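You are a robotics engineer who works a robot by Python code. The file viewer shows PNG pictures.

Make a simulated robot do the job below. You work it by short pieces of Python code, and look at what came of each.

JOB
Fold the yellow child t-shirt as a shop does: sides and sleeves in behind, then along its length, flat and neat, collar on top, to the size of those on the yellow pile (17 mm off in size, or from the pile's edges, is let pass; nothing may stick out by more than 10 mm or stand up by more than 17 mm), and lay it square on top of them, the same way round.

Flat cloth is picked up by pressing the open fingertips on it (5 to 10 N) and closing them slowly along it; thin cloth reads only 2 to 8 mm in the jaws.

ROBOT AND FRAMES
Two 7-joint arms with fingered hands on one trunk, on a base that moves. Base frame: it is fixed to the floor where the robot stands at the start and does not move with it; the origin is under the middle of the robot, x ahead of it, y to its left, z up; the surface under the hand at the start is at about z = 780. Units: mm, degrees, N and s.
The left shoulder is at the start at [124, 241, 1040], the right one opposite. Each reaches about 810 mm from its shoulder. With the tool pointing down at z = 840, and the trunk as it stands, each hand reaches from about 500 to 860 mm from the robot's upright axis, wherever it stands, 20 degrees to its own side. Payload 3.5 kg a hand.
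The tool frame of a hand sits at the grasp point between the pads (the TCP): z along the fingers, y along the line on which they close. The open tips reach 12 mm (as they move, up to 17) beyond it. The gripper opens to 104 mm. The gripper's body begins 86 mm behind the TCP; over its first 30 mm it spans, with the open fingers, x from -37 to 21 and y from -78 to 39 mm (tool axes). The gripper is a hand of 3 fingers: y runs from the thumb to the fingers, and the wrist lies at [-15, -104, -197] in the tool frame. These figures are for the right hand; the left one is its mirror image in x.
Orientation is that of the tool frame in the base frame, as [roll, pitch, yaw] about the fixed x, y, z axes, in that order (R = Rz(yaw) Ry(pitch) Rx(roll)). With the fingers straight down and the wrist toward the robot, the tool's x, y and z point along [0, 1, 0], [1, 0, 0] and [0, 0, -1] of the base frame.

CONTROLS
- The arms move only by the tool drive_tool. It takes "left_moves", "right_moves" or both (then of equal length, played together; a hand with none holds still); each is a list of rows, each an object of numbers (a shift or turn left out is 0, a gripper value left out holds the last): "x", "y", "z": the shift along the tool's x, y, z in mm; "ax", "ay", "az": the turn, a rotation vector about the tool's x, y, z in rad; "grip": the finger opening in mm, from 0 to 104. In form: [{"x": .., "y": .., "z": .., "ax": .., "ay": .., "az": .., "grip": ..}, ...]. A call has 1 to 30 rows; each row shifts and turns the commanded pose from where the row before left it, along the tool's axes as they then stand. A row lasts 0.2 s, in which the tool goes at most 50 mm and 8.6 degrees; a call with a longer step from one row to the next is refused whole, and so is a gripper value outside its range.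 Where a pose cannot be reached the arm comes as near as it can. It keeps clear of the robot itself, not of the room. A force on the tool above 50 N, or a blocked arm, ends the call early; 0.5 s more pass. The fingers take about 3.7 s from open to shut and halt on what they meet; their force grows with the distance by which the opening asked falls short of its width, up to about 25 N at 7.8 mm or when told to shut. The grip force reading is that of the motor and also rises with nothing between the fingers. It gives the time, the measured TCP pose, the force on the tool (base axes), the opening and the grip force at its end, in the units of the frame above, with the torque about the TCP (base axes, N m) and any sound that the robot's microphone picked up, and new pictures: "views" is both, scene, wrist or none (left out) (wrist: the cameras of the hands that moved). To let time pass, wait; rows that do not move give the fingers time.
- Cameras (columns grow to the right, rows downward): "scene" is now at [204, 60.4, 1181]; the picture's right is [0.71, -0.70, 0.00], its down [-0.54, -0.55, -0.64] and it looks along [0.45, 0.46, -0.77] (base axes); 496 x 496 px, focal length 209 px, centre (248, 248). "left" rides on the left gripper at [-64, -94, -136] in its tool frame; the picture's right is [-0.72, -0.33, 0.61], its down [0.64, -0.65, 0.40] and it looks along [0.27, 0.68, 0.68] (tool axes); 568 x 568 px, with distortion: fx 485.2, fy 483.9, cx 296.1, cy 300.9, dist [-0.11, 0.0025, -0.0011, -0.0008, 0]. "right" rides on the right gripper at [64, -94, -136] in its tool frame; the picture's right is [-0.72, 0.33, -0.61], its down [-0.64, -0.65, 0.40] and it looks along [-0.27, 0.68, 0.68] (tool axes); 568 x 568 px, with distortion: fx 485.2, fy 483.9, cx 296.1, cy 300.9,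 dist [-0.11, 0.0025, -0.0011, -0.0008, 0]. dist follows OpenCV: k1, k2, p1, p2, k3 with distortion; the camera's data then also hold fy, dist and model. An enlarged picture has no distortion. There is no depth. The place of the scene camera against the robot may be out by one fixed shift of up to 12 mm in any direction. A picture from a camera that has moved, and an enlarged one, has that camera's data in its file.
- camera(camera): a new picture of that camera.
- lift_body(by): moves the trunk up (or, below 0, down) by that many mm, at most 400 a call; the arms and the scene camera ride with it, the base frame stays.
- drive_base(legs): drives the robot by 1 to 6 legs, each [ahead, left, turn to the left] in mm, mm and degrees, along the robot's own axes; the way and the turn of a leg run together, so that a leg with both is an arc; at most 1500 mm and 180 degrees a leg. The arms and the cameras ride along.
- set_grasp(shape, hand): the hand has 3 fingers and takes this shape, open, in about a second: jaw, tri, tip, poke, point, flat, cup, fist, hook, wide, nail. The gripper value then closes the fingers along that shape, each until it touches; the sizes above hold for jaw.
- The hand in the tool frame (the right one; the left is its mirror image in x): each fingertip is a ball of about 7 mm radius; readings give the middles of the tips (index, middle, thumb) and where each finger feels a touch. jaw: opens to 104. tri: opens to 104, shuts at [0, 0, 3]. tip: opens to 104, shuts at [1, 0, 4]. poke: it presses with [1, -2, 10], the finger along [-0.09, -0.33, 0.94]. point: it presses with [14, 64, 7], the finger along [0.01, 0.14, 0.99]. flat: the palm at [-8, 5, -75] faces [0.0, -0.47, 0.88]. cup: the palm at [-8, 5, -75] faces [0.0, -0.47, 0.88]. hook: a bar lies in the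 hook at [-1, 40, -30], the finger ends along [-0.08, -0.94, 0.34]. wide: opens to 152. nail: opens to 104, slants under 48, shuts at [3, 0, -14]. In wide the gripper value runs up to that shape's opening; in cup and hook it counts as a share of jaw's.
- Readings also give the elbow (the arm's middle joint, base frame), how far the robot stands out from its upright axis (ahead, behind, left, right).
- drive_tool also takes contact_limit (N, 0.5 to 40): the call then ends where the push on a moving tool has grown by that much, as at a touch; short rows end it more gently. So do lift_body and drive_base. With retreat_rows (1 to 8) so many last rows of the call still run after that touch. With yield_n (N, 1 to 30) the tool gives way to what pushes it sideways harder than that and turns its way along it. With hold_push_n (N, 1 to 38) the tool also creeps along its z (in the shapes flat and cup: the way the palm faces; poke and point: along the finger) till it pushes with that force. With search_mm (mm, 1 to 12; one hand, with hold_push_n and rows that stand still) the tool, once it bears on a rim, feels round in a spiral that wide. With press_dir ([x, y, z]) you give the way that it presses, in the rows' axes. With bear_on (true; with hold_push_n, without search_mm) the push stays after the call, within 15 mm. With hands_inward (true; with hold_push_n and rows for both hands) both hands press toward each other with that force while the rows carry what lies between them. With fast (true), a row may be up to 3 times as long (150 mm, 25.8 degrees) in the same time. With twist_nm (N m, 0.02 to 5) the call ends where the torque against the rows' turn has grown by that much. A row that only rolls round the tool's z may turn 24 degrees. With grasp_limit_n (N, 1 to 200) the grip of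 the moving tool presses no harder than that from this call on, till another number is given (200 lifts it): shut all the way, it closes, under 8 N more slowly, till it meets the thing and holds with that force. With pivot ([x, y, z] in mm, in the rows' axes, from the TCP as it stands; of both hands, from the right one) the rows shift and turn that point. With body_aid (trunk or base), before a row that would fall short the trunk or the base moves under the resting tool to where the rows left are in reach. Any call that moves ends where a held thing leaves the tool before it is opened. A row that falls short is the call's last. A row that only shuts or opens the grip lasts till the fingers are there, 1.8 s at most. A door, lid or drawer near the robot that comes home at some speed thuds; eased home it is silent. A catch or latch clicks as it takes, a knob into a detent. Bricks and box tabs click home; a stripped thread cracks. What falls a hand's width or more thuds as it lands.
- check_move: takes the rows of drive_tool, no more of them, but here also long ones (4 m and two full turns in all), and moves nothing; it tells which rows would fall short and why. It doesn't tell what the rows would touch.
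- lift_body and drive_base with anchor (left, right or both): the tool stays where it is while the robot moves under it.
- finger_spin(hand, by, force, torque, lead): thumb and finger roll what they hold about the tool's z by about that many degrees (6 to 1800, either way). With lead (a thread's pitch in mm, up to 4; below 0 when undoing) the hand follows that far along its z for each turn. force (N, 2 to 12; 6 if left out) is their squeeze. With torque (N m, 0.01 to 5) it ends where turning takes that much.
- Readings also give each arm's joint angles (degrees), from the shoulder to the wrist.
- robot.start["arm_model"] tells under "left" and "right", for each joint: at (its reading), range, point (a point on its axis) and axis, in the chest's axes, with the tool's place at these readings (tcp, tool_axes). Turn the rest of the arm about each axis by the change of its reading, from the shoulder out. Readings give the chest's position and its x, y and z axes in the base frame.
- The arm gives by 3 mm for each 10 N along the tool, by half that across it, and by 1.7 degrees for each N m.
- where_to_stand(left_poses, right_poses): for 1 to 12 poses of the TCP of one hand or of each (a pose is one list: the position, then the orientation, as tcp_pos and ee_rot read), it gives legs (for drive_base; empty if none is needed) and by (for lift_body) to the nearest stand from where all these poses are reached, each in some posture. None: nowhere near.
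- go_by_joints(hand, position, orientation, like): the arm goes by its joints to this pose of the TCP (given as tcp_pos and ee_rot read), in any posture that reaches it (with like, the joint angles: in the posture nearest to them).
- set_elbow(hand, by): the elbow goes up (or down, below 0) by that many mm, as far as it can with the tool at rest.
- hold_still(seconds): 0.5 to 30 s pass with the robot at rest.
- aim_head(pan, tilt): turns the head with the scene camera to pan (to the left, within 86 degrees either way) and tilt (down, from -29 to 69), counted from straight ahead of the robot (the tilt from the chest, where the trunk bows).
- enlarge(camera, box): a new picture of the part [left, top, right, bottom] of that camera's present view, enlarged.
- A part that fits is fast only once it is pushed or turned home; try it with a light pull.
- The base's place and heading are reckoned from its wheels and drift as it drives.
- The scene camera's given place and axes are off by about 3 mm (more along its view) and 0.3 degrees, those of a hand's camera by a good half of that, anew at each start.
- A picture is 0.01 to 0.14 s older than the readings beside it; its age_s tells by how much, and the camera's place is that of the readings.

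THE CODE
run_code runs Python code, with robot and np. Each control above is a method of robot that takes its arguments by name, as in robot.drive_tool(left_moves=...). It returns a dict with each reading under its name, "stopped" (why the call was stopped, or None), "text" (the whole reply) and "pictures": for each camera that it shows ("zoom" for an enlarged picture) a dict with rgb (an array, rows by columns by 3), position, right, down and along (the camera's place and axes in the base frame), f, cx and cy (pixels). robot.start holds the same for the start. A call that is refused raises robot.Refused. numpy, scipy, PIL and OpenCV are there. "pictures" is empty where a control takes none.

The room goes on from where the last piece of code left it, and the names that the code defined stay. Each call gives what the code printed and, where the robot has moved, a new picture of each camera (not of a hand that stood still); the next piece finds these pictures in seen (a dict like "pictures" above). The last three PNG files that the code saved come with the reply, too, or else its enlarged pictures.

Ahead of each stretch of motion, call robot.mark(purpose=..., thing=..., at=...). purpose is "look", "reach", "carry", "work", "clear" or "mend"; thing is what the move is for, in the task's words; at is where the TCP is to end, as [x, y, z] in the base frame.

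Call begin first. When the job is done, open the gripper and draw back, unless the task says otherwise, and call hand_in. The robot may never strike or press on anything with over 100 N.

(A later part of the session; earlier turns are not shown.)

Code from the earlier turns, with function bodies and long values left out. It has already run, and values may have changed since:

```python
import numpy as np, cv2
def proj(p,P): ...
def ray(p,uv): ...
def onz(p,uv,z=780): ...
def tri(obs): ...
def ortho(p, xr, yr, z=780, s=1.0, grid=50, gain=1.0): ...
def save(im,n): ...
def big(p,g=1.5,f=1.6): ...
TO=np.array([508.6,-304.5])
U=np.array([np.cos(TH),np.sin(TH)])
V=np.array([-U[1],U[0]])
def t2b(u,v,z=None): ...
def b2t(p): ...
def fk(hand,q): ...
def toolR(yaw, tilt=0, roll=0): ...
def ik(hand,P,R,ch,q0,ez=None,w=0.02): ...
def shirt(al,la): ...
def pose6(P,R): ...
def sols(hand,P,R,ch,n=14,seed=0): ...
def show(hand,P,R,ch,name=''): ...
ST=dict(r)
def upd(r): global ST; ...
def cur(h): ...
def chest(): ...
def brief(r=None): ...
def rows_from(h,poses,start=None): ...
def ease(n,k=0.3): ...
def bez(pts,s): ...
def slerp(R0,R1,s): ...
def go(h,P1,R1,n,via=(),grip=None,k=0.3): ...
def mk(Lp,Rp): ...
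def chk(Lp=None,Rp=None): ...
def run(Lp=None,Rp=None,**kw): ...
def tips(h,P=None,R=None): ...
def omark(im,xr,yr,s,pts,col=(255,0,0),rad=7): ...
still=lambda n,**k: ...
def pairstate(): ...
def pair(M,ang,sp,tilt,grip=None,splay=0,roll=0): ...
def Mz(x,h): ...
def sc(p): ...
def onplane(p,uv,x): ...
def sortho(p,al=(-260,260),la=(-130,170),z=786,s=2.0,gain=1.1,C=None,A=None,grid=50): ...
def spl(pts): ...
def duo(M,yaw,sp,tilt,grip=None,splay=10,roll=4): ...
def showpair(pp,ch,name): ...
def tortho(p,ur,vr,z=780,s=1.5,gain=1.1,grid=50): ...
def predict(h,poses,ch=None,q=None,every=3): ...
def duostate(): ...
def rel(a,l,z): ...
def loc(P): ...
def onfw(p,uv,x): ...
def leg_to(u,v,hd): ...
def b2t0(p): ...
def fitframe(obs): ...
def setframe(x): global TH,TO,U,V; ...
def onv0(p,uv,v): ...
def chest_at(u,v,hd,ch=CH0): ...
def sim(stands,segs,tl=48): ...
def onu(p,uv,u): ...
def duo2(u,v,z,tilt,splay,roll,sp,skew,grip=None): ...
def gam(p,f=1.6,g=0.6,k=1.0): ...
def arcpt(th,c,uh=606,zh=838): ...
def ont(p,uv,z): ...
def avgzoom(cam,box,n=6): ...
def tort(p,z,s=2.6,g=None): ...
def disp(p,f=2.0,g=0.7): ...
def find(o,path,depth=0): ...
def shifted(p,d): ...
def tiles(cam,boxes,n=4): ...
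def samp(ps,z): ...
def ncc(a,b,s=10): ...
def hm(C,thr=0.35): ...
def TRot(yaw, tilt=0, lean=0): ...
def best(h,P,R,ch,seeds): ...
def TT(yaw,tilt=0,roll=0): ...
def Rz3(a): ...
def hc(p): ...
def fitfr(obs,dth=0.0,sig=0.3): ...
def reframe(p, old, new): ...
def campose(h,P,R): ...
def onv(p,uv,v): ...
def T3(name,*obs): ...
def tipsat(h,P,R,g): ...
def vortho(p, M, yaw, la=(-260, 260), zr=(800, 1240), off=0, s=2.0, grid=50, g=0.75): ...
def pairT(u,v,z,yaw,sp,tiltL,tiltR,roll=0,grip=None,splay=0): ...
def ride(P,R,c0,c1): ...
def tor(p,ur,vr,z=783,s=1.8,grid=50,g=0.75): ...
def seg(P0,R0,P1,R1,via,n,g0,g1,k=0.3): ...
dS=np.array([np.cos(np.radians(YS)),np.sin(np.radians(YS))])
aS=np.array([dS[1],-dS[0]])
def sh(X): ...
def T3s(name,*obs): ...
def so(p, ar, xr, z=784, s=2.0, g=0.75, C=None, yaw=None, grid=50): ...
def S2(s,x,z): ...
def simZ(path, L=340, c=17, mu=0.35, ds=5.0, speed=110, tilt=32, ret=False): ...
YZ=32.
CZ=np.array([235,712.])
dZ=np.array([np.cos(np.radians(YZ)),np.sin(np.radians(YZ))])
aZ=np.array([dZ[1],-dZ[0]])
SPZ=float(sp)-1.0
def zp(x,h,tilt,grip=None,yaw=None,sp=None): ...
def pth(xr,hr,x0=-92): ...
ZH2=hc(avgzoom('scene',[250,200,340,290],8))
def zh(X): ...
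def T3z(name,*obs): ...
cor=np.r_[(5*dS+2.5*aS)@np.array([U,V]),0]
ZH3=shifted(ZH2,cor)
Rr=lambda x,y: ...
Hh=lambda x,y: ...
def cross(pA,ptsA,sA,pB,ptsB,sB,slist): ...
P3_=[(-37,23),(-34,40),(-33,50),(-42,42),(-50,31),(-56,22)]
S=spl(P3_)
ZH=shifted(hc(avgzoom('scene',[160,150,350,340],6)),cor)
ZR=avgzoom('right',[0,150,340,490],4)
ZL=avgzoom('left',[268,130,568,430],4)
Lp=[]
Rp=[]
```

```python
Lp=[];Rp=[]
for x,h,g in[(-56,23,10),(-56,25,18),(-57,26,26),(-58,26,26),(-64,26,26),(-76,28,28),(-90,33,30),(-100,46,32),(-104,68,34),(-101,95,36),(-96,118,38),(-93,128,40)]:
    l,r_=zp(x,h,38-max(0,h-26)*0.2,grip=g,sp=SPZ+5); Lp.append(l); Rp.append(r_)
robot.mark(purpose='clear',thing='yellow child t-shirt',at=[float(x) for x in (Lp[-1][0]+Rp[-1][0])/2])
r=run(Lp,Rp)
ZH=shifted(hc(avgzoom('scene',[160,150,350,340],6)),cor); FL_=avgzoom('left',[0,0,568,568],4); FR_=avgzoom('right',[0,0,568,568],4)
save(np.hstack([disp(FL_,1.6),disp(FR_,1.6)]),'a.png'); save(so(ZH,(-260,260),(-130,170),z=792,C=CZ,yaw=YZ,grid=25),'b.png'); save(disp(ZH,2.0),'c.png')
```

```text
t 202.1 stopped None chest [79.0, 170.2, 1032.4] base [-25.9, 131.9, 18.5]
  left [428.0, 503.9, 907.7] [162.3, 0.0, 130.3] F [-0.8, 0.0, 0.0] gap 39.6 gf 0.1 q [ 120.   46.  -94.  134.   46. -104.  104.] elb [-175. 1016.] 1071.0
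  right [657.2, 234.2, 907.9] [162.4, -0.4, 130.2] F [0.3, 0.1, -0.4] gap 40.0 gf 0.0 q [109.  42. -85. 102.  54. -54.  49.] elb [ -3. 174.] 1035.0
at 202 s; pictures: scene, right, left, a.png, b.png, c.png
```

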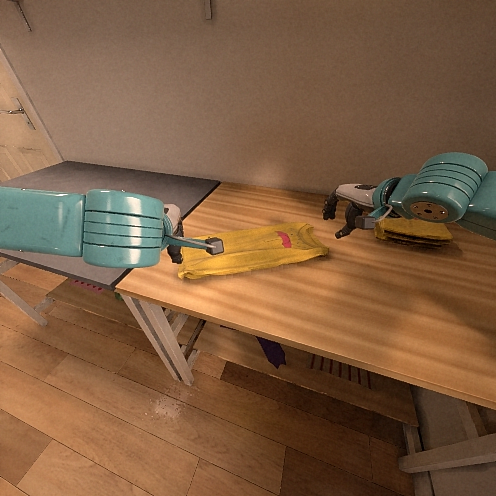

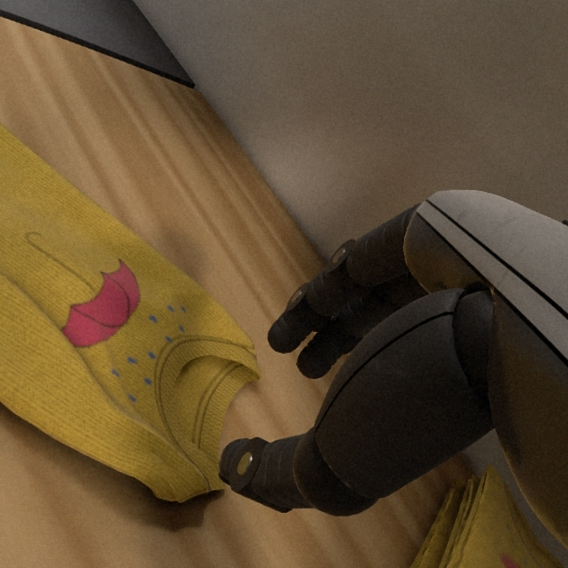

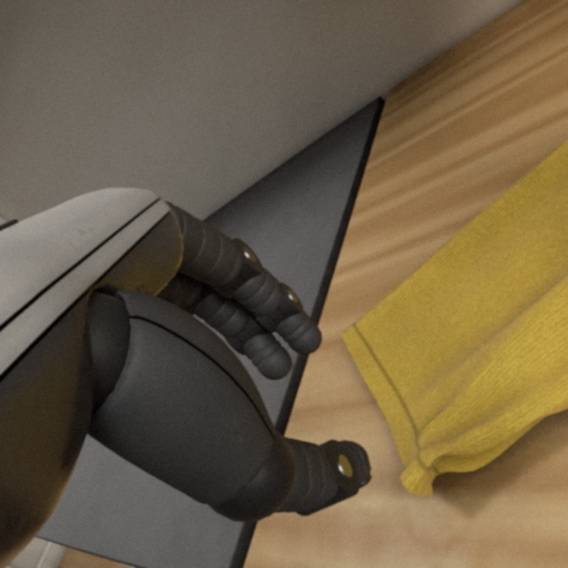

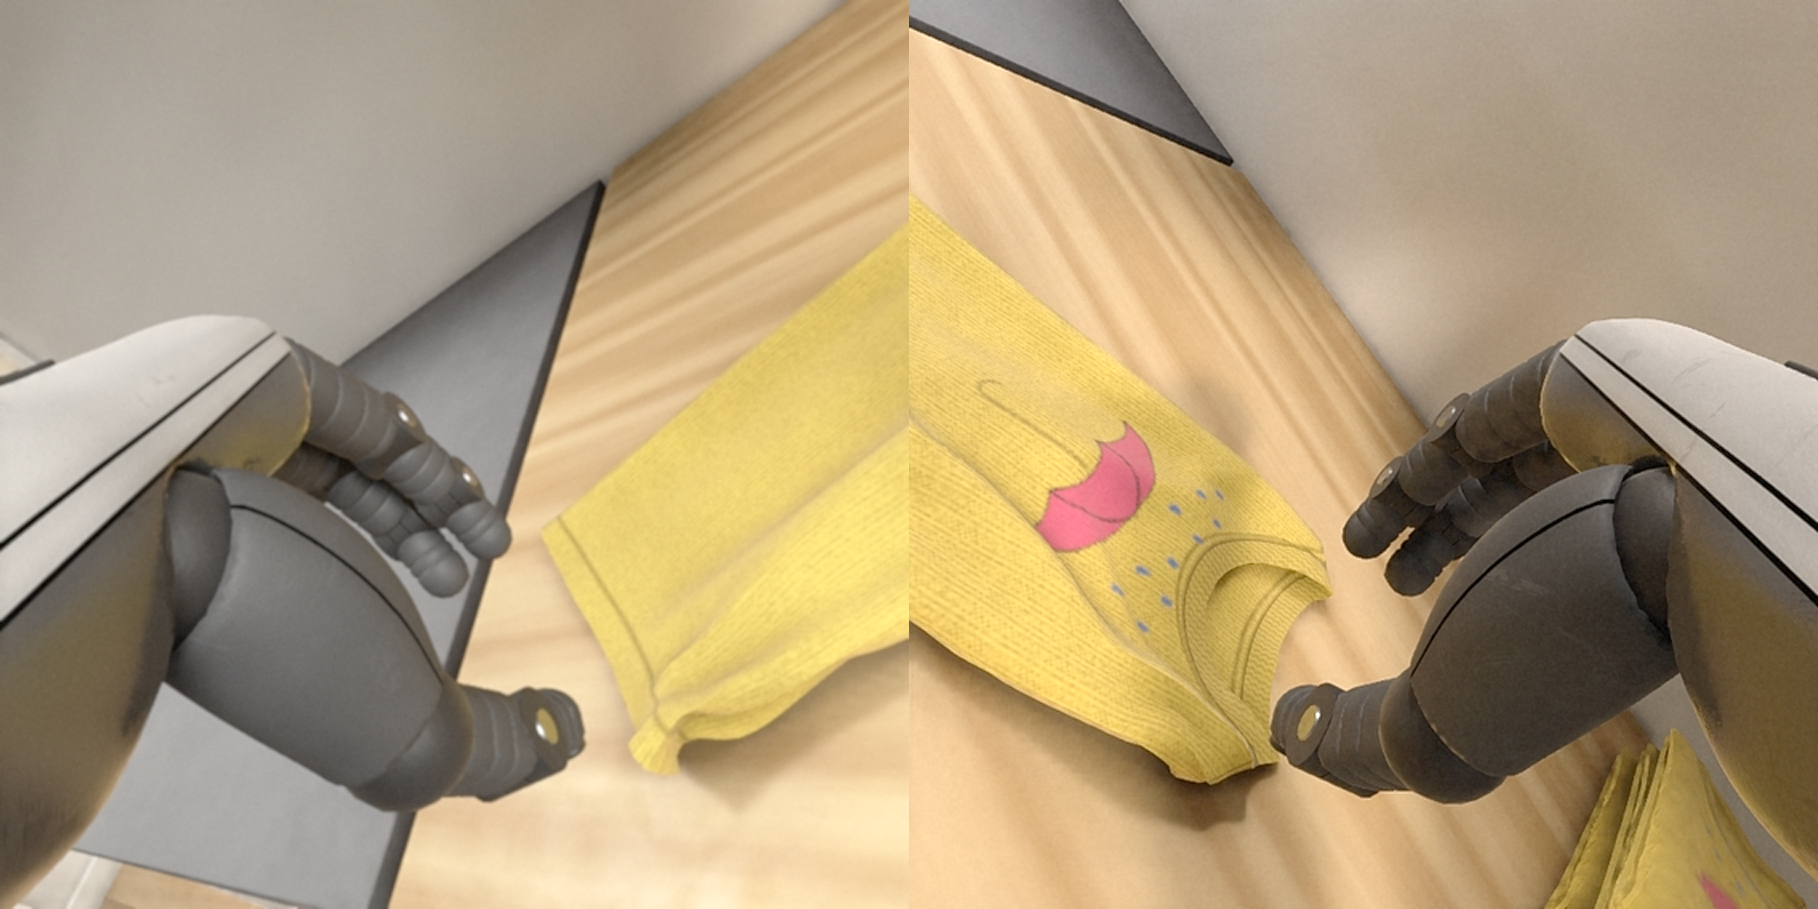

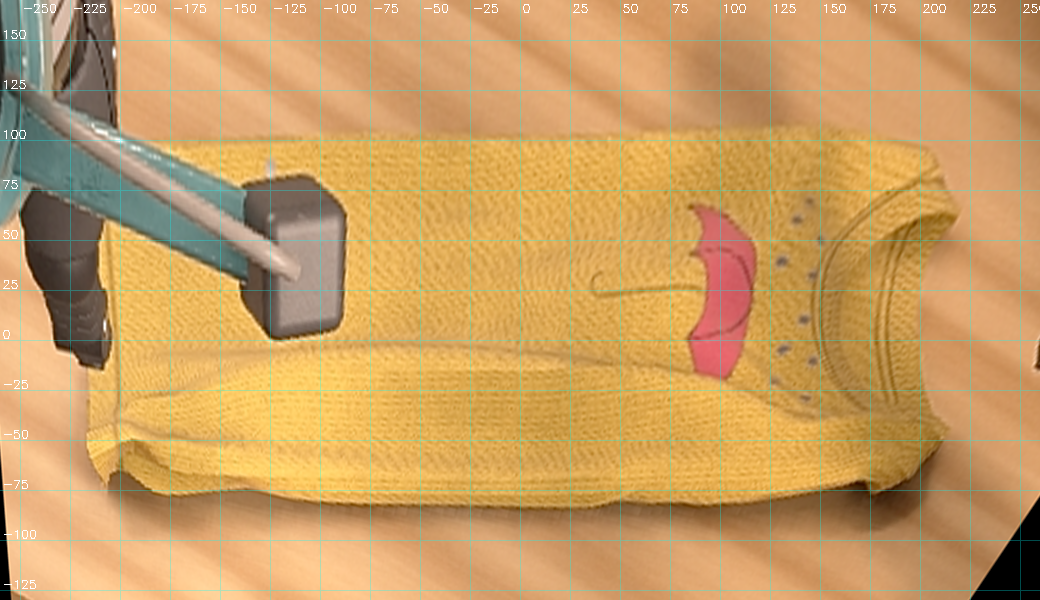

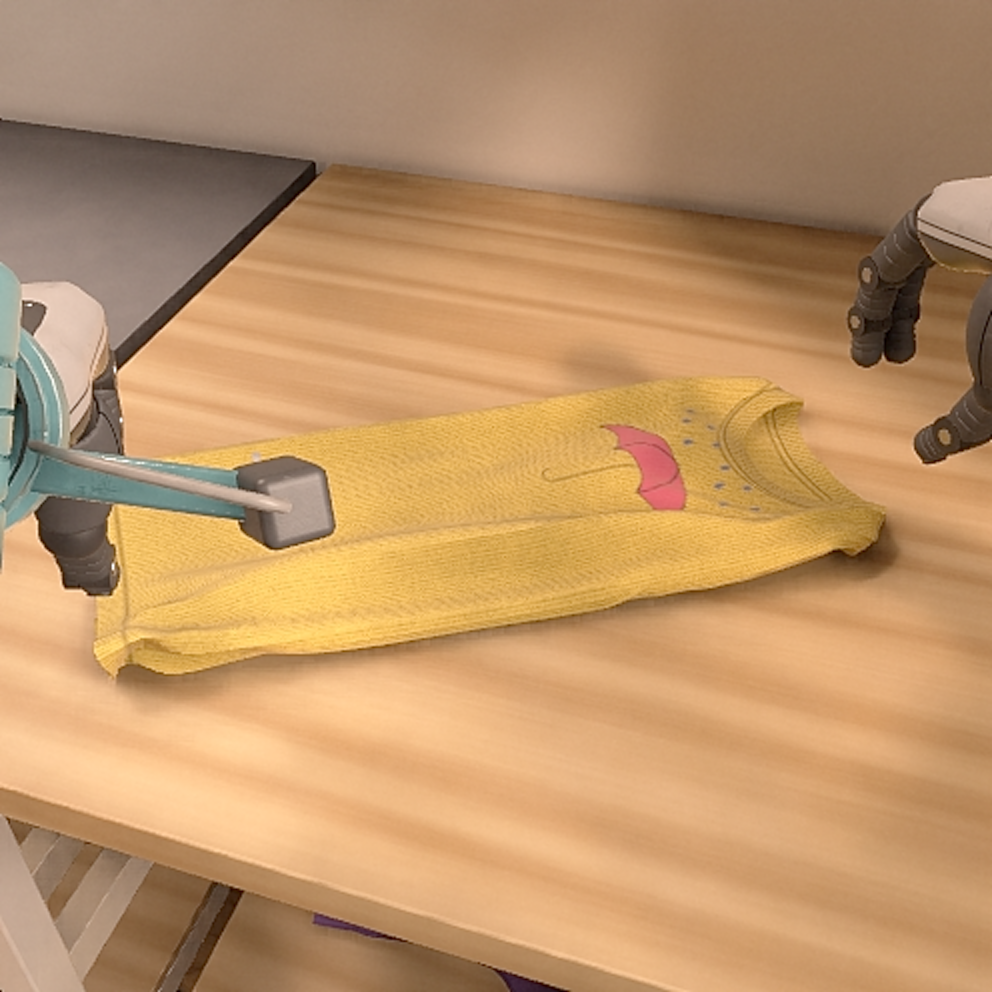

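```python
ZL=avgzoom('left',[330,300,568,538],8); ZR=avgzoom('right',[0,230,290,520],8); ZHa=shifted(hc(avgzoom('scene',[172,245,222,295],10)),cor); ZHb=shifted(hc(avgzoom('scene',[245,205,335,295],10)),cor)
save(np.hstack([disp(ZL,1.6,0.9),disp(ZR,1.6,0.9)]),'a.png'); save(np.hstack([disp(ZHa,1.8,0.9),disp(ZHb,1.8,0.9)]),'b.png')
def heightmap(psA,psB,C,yaw,ar,xr,zr=(780,822),res=0.6,sg=9,thr=0.3,f=1.6,step=25,clip=.03):
    d=np.array([np.cos(np.radians(yaw)),np.sin(np.radians(yaw))]); a=np.array([d[1],-d[0]])
    ss=np.arange(ar[0],ar[1],res); xx=np.arange(xr[1],xr[0],-res); XX,SS=np.meshgrid(xx,ss,indexing='ij')
    Q=np.asarray(C)+SS[...,None]*a+XX[...,None]*d; XY=TO+Q[...,:1]*U+Q[...,1:]*V
    def samp(ps,z):
        P=np.concatenate([XY,np.full(SS.shape+(1,),float(z))],-1); acc=np.zeros(SS.shape);w=np.zeros(SS.shape)
        for p in ps:
            g=np.log(np.asarray(p['rgb'],float)[...,:2].mean(-1)+5).astype(np.float32)
            uv=np.nan_to_num(proj(p,P),nan=-10).astype(np.float32); H,W=g.shape
            m=np.clip(np.minimum(np.minimum(uv[...,0],W-1-uv[...,0]),np.minimum(uv[...,1],H-1-uv[...,1]))/30,0,1)
            acc+=m*cv2.remap(g,uv[...,0],uv[...,1],cv2.INTER_LINEAR); w+=m
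        g=acc/np.maximum(w,1e-6); ok=w>0.02
        return np.clip(cv2.GaussianBlur(g,(0,0),1.0)-cv2.GaussianBlur(g,(0,0),5),-clip,clip)*ok,ok
    G=lambda x:cv2.GaussianBlur(x,(0,0),sg); zs=np.arange(zr[0],zr[1],0.5); Cc=[]
    for z in zs:
        a_,oa=samp(psA,z); b_,ob=samp(psB,z); Cc.append((G(a_*b_)/np.sqrt(G(a_*a_)*G(b_*b_)+1e-12)*oa*ob).astype(np.float32))
    Cc=np.array(Cc); Z=zs[Cc.argmax(0)]; q=Cc.max(0)
    im=cv2.applyColorMap(np.clip((Z-zr[0])/(zr[1]-zr[0])*255,0,255).astype(np.uint8),cv2.COLORMAP_JET)[...,::-1].copy(); im[q<thr]=0
    im=cv2.resize(im,None,fx=f,fy=f,interpolation=cv2.INTER_NEAREST)
    for i in range(12,len(xx),step):
        cv2.putText(im,'%d'%xx[i],(0,int(i*f)+4),0,0.35,(255,255,0),1)
        for j in range(30,len(ss),step):
            if q[i,j]>thr: cv2.putText(im,'%d'%(Z[i,j]-zr[0]),(int(j*f)-8,int(i*f)+4),0,0.4,(255,255,255),1)
    return im,Z,q
im,Z,q=heightmap([ZR],[ZHb],CZ,YZ,(-20,230),(-100,120)); save(im,'c.png')
```

```text
at 202 s; pictures: a.png, b.png, c.png
```

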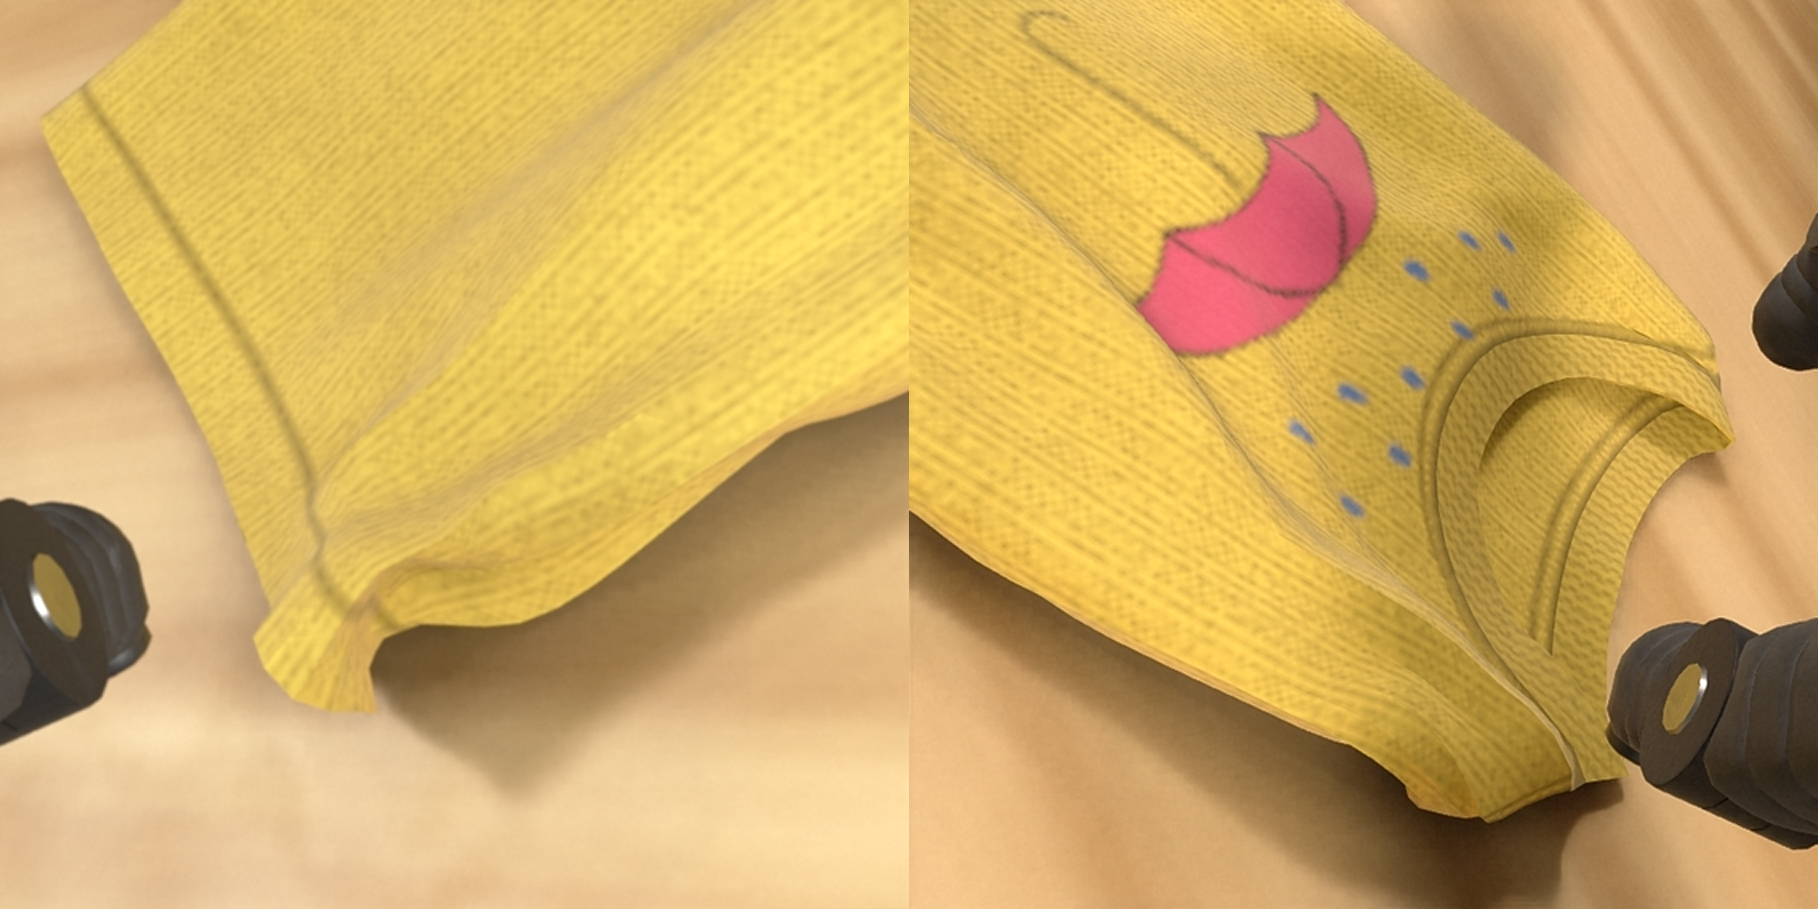

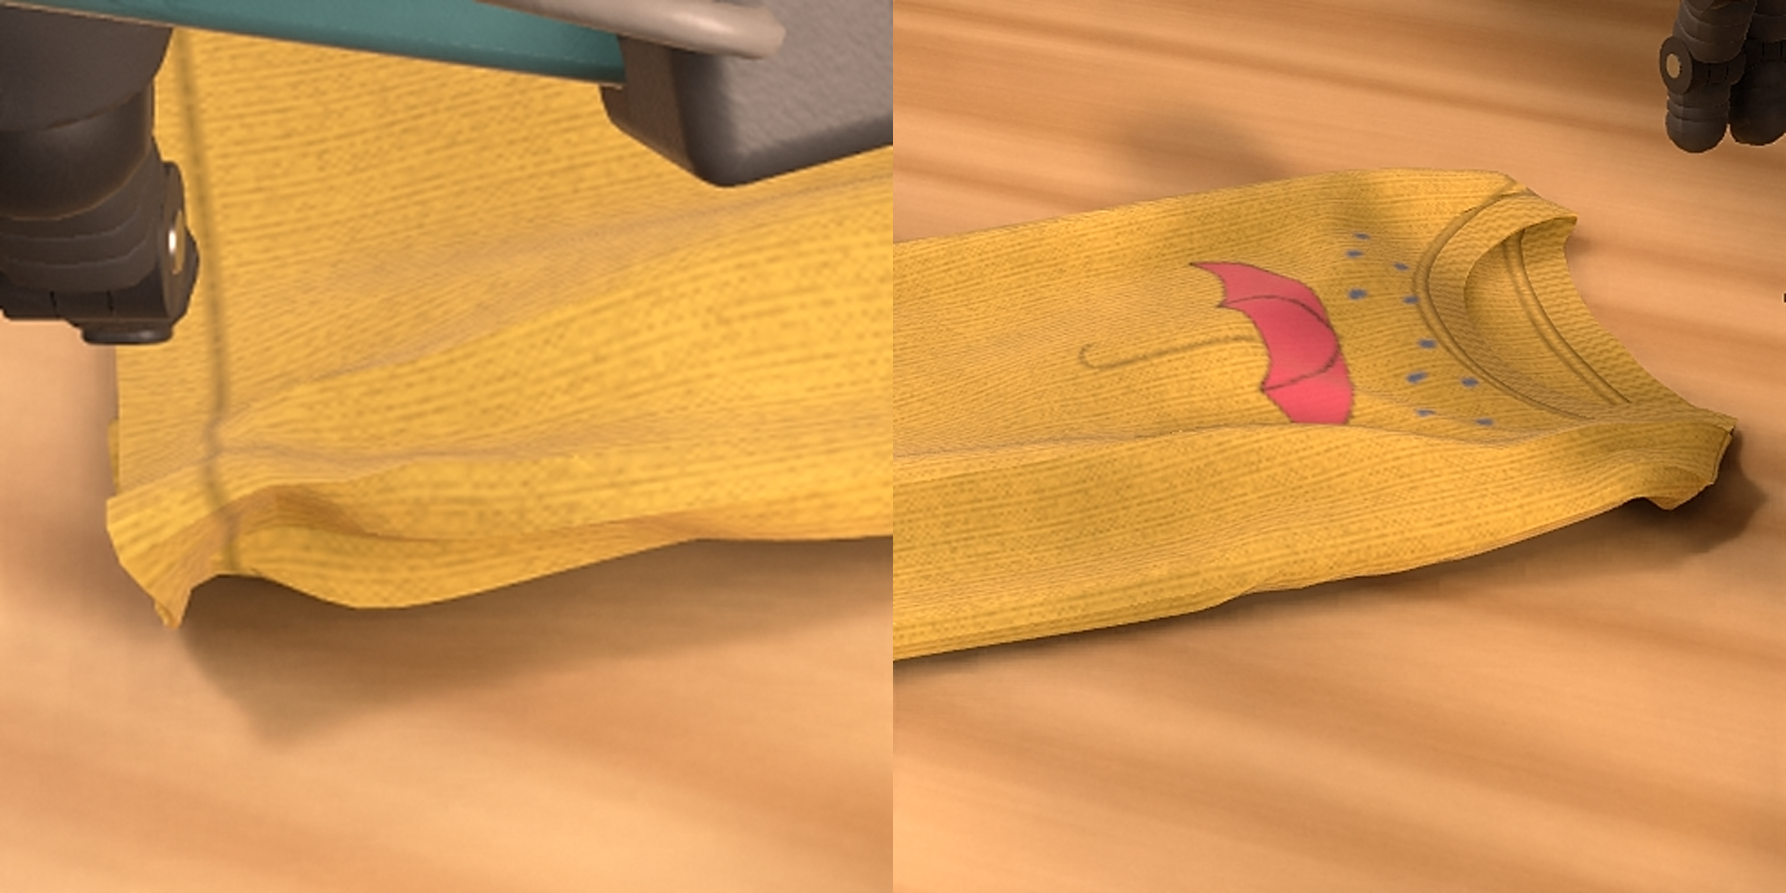

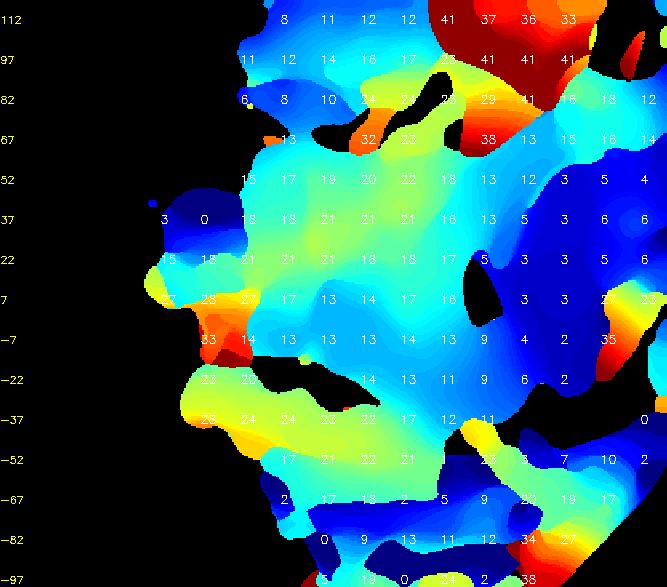

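```python
La=lambda x,y:(ZL,(x,y),1.6); Ha=lambda x,y:(ZHa,(x,y),1.8); Rb_=lambda x,y:(ZR,(x-909,y),1.6); Hb=lambda x,y:(ZHb,(x-893,y),1.8)
T3z('hem near tip',La(372,711),Ha(177,627)); T3z('hem knee',La(254,640),Ha(107,503)); T3z('stitch valley',La(316,497),Ha(213,432)); T3z('stitch under',La(388,628),Ha(238,570)); T3z('bulge',La(520,622),Ha(365,607)); T3z('notch',La(783,435),Ha(695,540))
T3z('cR',Rb_(1622,778),Hb(1736,420)); T3z('cL',Rb_(1733,442),Hb(1577,218)); T3z('sh far',Rb_(1713,350),Hb(1510,178)); T3z('sh near',Rb_(1408,797),Hb(1670,510)); T3z('sh near2',Rb_(1492,822),Hb(1715,483))
T3z('umbL',Rb_(1315,93),Hb(1190,263)); T3z('ribR',Rb_(1167,232),Hb(1260,388)); T3z('ribL',Rb_(1260,132),Hb(1219,305)); T3z('hook',Rb_(1030,20),Hb(1081,355)); T3z('dR',Rb_(1352,505),Hb(1485,422))
print('hem far',zh(onz(ZL,np.array((42,120))/1.6,786)).round(), 'hem mid',zh(onz(ZL,np.array((180,385))/1.6,784)).round())
def apex(p,pts,sc_,zc,r,side):
    out=[]
    for uv in pts:
        X=onz(p,np.array(uv)/sc_,zc); a=zh(X); o=zh(np.asarray(p['position'])); th=np.arctan2(o[2]-zc,a[1]-o[1])
        out.append((round(a[0]),round(a[1]-side*r*(1/np.sin(th)-1),1)))
    return out
print('near R',apex(ZR,[(0,512),(100,578),(250,660),(400,730)],1.6,790,8,-1)); print('near H',apex(ZHb,[(0,660),(200,627),(380,590),(560,560),(730,503)],1.8,790,8,-1))
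print('near L',apex(ZL,[(560,607),(680,520),(783,435),(905,395)],1.6,790,8,-1)); print('near H',apex(ZHa,[(400,606),(600,560),(695,540),(890,536)],1.8,790,8,-1))
print('far R',apex(ZR,[(436,0),(560,105),(680,205),(770,305)],1.6,788,7,1)); print('far H',apex(ZHb,[(0,242),(250,203),(480,169),(590,172)],1.8,788,7,1)); print('far L',apex(ZL,[(100,75),(205,0)],1.6,786,5,1))
print('far H',apex(ZH,[(160,456),(300,437),(450,412)],2.0,787,6,1)); print('near H',apex(ZH,[(300,657),(400,645),(500,627)],2.0,790,8,-1))
```

```text
hem near tip s,x,z [-207.5  -69.1  786.2] [0.6 0.6]
hem knee s,x,z [-213.   -62.2  805.4] [0.8 0.8]
stitch valley s,x,z [-203.   -27.1  781.9] [0.7 0.7]
stitch under s,x,z [-199.5  -59.1  785.6] [0.1 0.1]
bulge s,x,z [-182.2  -67.8  782.4] [0.5 0.5]
notch s,x,z [-135.7  -69.   786.2] [0.2 0.2]
cR s,x,z [220.  -40.7 786.6] [0.1 0.1]
cL s,x,z [219.7  62.2 791.5] [0.3 0.3]
sh far s,x,z [202.1  79.2 798.9] [0.1 0.1]
sh near s,x,z [180.1 -71.5 787. ] [1.2 1.2]
sh near2 s,x,z [194.8 -69.2 791.8] [0.6 0.6]
umbL s,x,z [ 83.2  63.2 794.7] [0.3 0.3]
ribR s,x,z [ 82.7  -1.8 794.1] [0.3 0.3]
ribL s,x,z [ 81.6  32.8 800.1] [0.3 0.3]
hook s,x,z [ 34.4  22.8 795.5] [1.3 1.3]
dR s,x,z [143.  -28.9 791.7] [0.3 0.3]
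hem far [-224.  107.  786.] hem mid [-217.   11.  784.]
near R [(86, np.float64(-76.7)), (104, np.float64(-76.8)), (130, np.float64(-74.6)), (157, np.float64(-70.2))]
near H [(-48, np.float64(-77.6)), (6, np.float64(-78.4)), (57, np.float64(-76.5)), (110, np.float64(-77.1)), (167, np.float64(-66.7))]
near L [(-174, np.float64(-73.1)), (-153, np.float64(-72.1)), (-136, np.float64(-69.9)), (-120, np.float64(-74.8))]
near H [(-177, np.float64(-72.5)), (-149, np.float64(-70.4)), (-135, np.float64(-69.7)), (-108, np.float64(-75.6))]
far R [(71, np.float64(105.9)), (113, np.float64(105.3)), (156, np.float64(105.3)), (193, np.float64(95.7))]
far H [(-5, np.float64(101.9)), (83, np.float64(104.3)), (168, np.float64(105.6)), (204, np.float64(94.9))]
far L [(-206, np.float64(102.2)), (-175, np.float64(98.4))]
far H [(-181, np.float64(101.9)), (-96, np.float64(101.4)), (0, np.float64(105.7))]
near H [(-120, np.float64(-75.8)), (-71, np.float64(-79.5)), (-20, np.float64(-79.3))]
at 202 s; pictures: none, as the robot has not moved
```

```python
def Z2(s,x,z): return t2b(*(CZ+s*aZ+x*dZ),z)
RT=TT(YZ,0,0)
Rp=go('right',Z2(-2,-34,818),RT,12,via=[Z2(60,-55,905),Z2(-2,-36,870)],grip=104)
chk(None,Rp); predict('right',Rp,every=4)
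robot.mark(purpose='mend',thing='side fold of the yellow child t-shirt',at=[float(x) for x in Rp[-1][0]])
r=run(None,Rp)
print([zh(t).round(1) for t in tips('right')])
ZH=shifted(hc(avgzoom('scene',[190,180,320,310],6)),cor); save(disp(ZH,2.0),'c.png')
```

```text
right_moves max step 28.6 mm 1.9 deg
every row is in reach
right fingertips at the last pose, as now bent (base frame): [[611.0, 421.0, 813.0], [622.0, 408.0, 814.0], [573.0, 381.0, 814.0]]
  right 3 [111.  27. -86.  93.  55. -61.  54.] err 0 elb [ 22. 251.] 1042
  right 7 [109.  11. -88.  78.  58. -64.  53.] err 0 elb [ 26. 337.] 1033
  right 11 [106.   5. -89.  69.  61. -64.  49.] err 0 elb [ 22. 367.] 1016
t 205.0 stopped None chest [78.8, 170.2, 1032.8] base [-25.9, 131.9, 18.5]
  left [427.9, 504.0, 908.0] [162.2, 0.0, 130.4] F [-0.5, 0.1, 0.0] gap 39.6 gf 0.0 q [ 119.   46.  -94.  134.   46. -105.  104.] elb [-175. 1016.] 1071.0
  right [594.3, 399.9, 817.5] [179.9, 0.3, 130.1] F [0.3, -0.3, 0.1] gap 101.6 gf 0.1 q [106.   5. -89.  69.  60. -64.  49.] elb [ 21. 367.] 1016.0
[array([ -7.6,  23.9, 814. ]), array([  9.8,  24.5, 813.5]), array([ -1.9, -93.9, 815.9])]
at 205 s; pictures: scene, right, c.png
```

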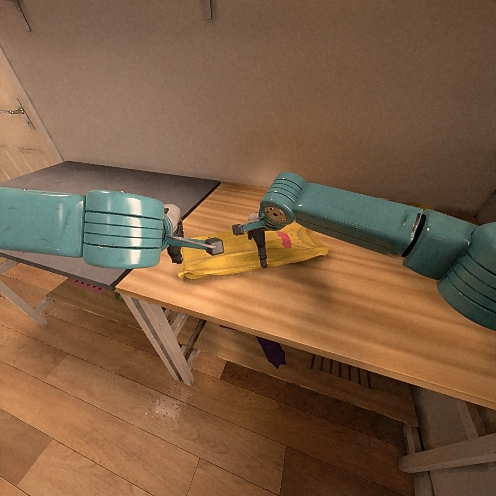

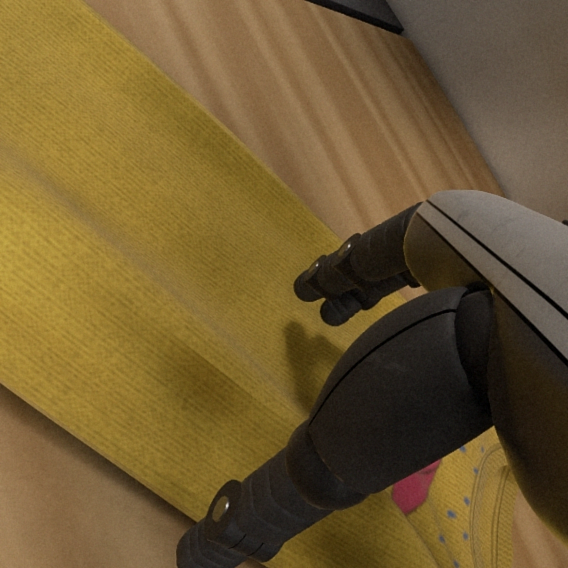

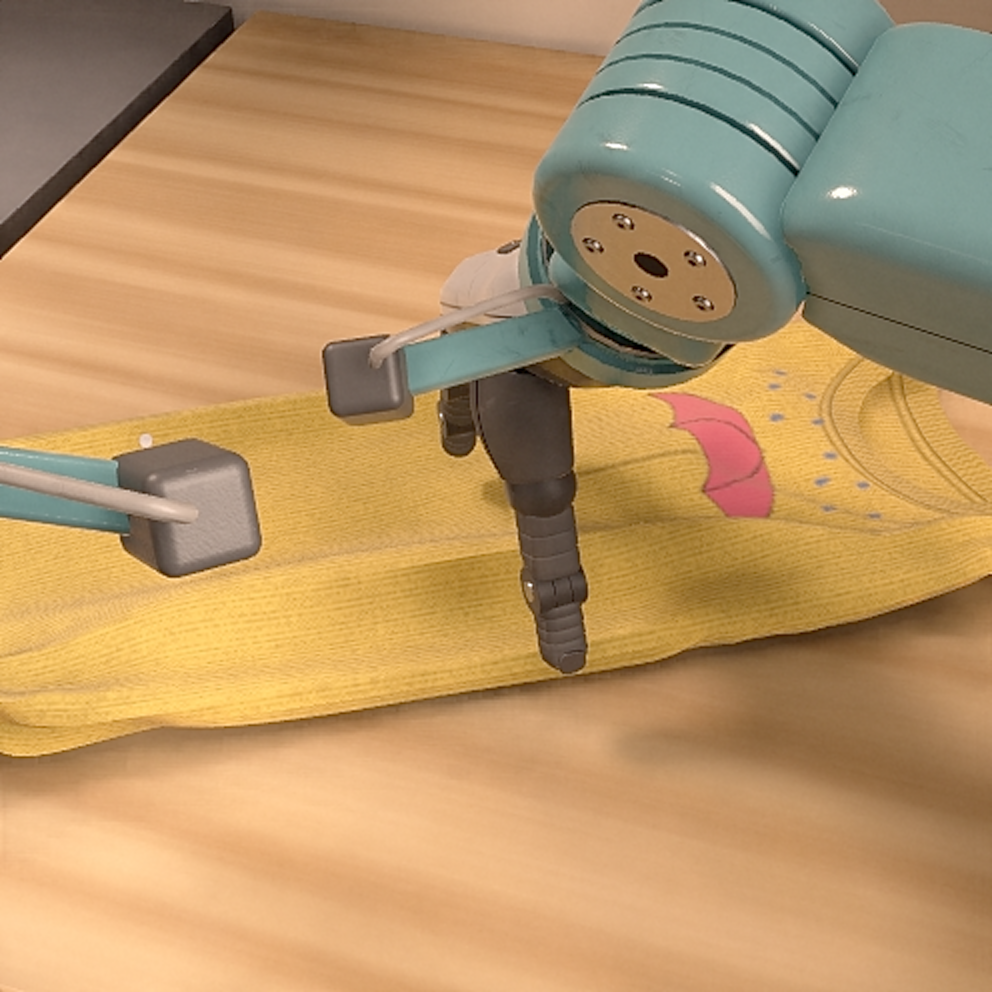

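```python
RT=TT(YZ,2.5,0)
Rp=go('right',Z2(-2,-30,798),RT,3,grip=104)
robot.mark(purpose='mend',thing='side fold of the yellow child t-shirt',at=[float(x) for x in Z2(-2,-10,794)])
r=run(None,Rp)
r=upd(robot.drive_tool(right_moves=still(5),hold_push_n=4)); brief(r)
print([zh(t).round(1) for t in tips('right')],r.get('right_touch'),(cur('right')[1].T@np.array(ST['right_ft_torque'])).round(2).tolist())
ZH=shifted(hc(avgzoom('scene',[220,210,300,290],6)),cor); save(disp(ZH,2.0),'c.png')
```

```text
t 206.1 stopped None chest [78.8, 170.2, 1032.8] base [-25.9, 131.9, 18.5]
  left [427.8, 504.1, 908.0] [162.2, 0.0, 130.4] F [-0.4, 0.3, 0.1] gap 39.6 gf 0.0 q [ 119.   46.  -94.  134.   46. -105.  104.] elb [-175. 1016.] 1071.0
  right [596.3, 402.1, 797.7] [177.4, 0.1, 130.2] F [0.5, -0.2, -0.2] gap 101.6 gf 0.0 q [103.   6. -90.  70.  56. -61.  52.] elb [ 22. 362.] 1002.0
t 207.5 stopped None chest [78.5, 170.0, 1032.9] base [-25.9, 131.9, 18.5]
  left [427.7, 503.9, 908.1] [162.2, 0.0, 130.4] F [-0.3, 0.1, 0.2] gap 39.6 gf 0.1 q [ 119.   46.  -94.  134.   46. -105.  104.] elb [-175. 1016.] 1071.0
  right [596.8, 402.1, 792.0] [177.2, 0.1, 130.1] F [0.2, -0.9, 3.4] gap 101.6 gf 0.1 q [103.   6. -90.  70.  55. -60.  52.] elb [ 22. 362.] 999.0
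[array([ -7.7,  27.3, 791.2]), array([  9.7,  28. , 790.7]), array([ -2. , -90.4, 787.6])] [None, None, [0.8, -60.0, 8.6]] [-0.09, 0.02, -0.04]
at 208 s; pictures: scene, right, c.png
```

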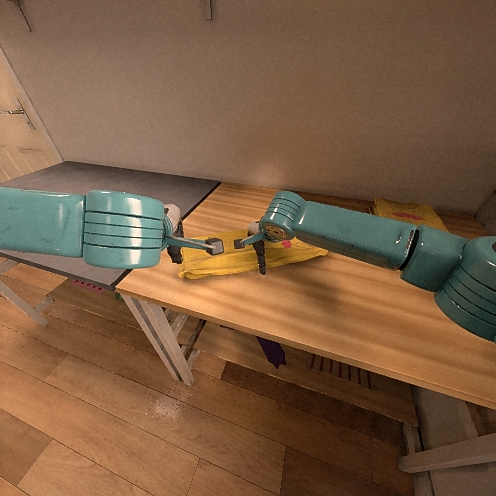

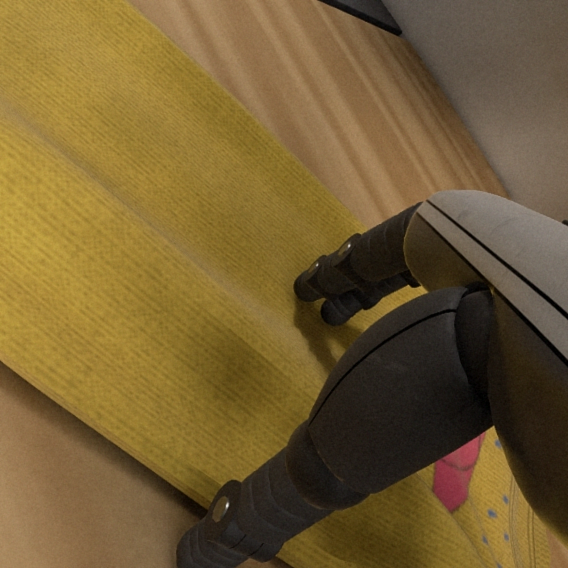

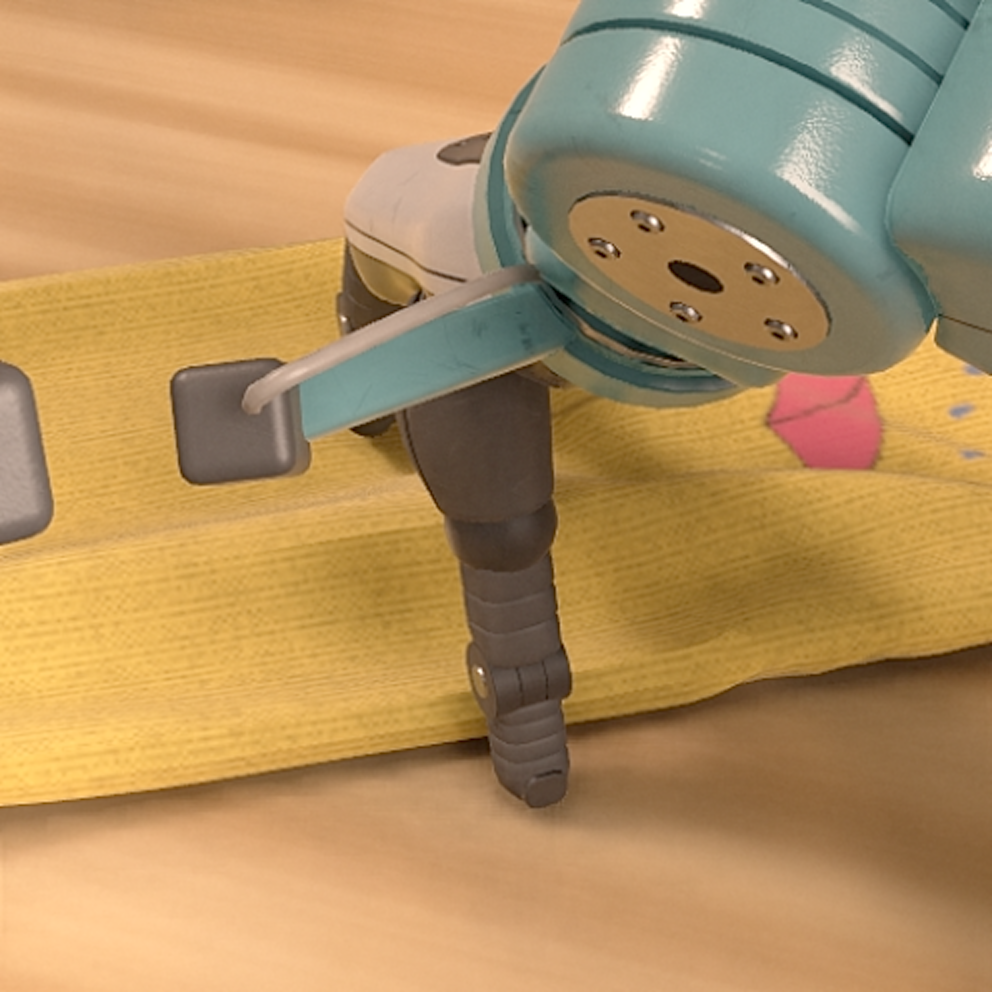

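```python
P0,R0=cur('right'); D3=np.r_[dZ@np.array([U,V]),0]
Rp=[(P0+D3*2*(i+1)+[0,0,0.03*(i+1)],slerp(R0,TT(YZ,1.5,0),min(1,(i+1)/3)),102-4*(i+1)) for i in range(11)]
Rp.append(Rp[-1])
r=run(None,Rp)
print([zh(t).round(1) for t in tips('right')],r.get('right_touch'))
ZH=shifted(hc(avgzoom('scene',[170,160,340,330],6)),cor); save(disp(ZH,2.0),'c.png'); save(disp(avgzoom('left',[268,168,568,468],4),1.6),'a.png')
```

```text
t 210.4 stopped None chest [78.6, 170.1, 1032.8] base [-25.8, 131.9, 18.5]
  left [427.7, 503.9, 908.1] [162.2, 0.0, 130.4] F [-0.3, 0.1, 0.0] gap 39.6 gf 0.0 q [ 119.   46.  -94.  134.   46. -105.  104.] elb [-175. 1016.] 1071.0
  right [613.8, 417.4, 793.5] [178.3, -0.2, 130.5] F [1.0, 0.3, 5.2] gap 56.2 gf 8.9 q [102.   0. -89.  59.  59. -58.  44.] elb [ 15. 389.] 999.0
[array([ -8.8,  32.1, 790.6]), array([  8. ,  30.5, 791.7]), array([ -2.2, -37.8, 789.7])] None
at 211 s; pictures: scene, right, c.png, a.png
```

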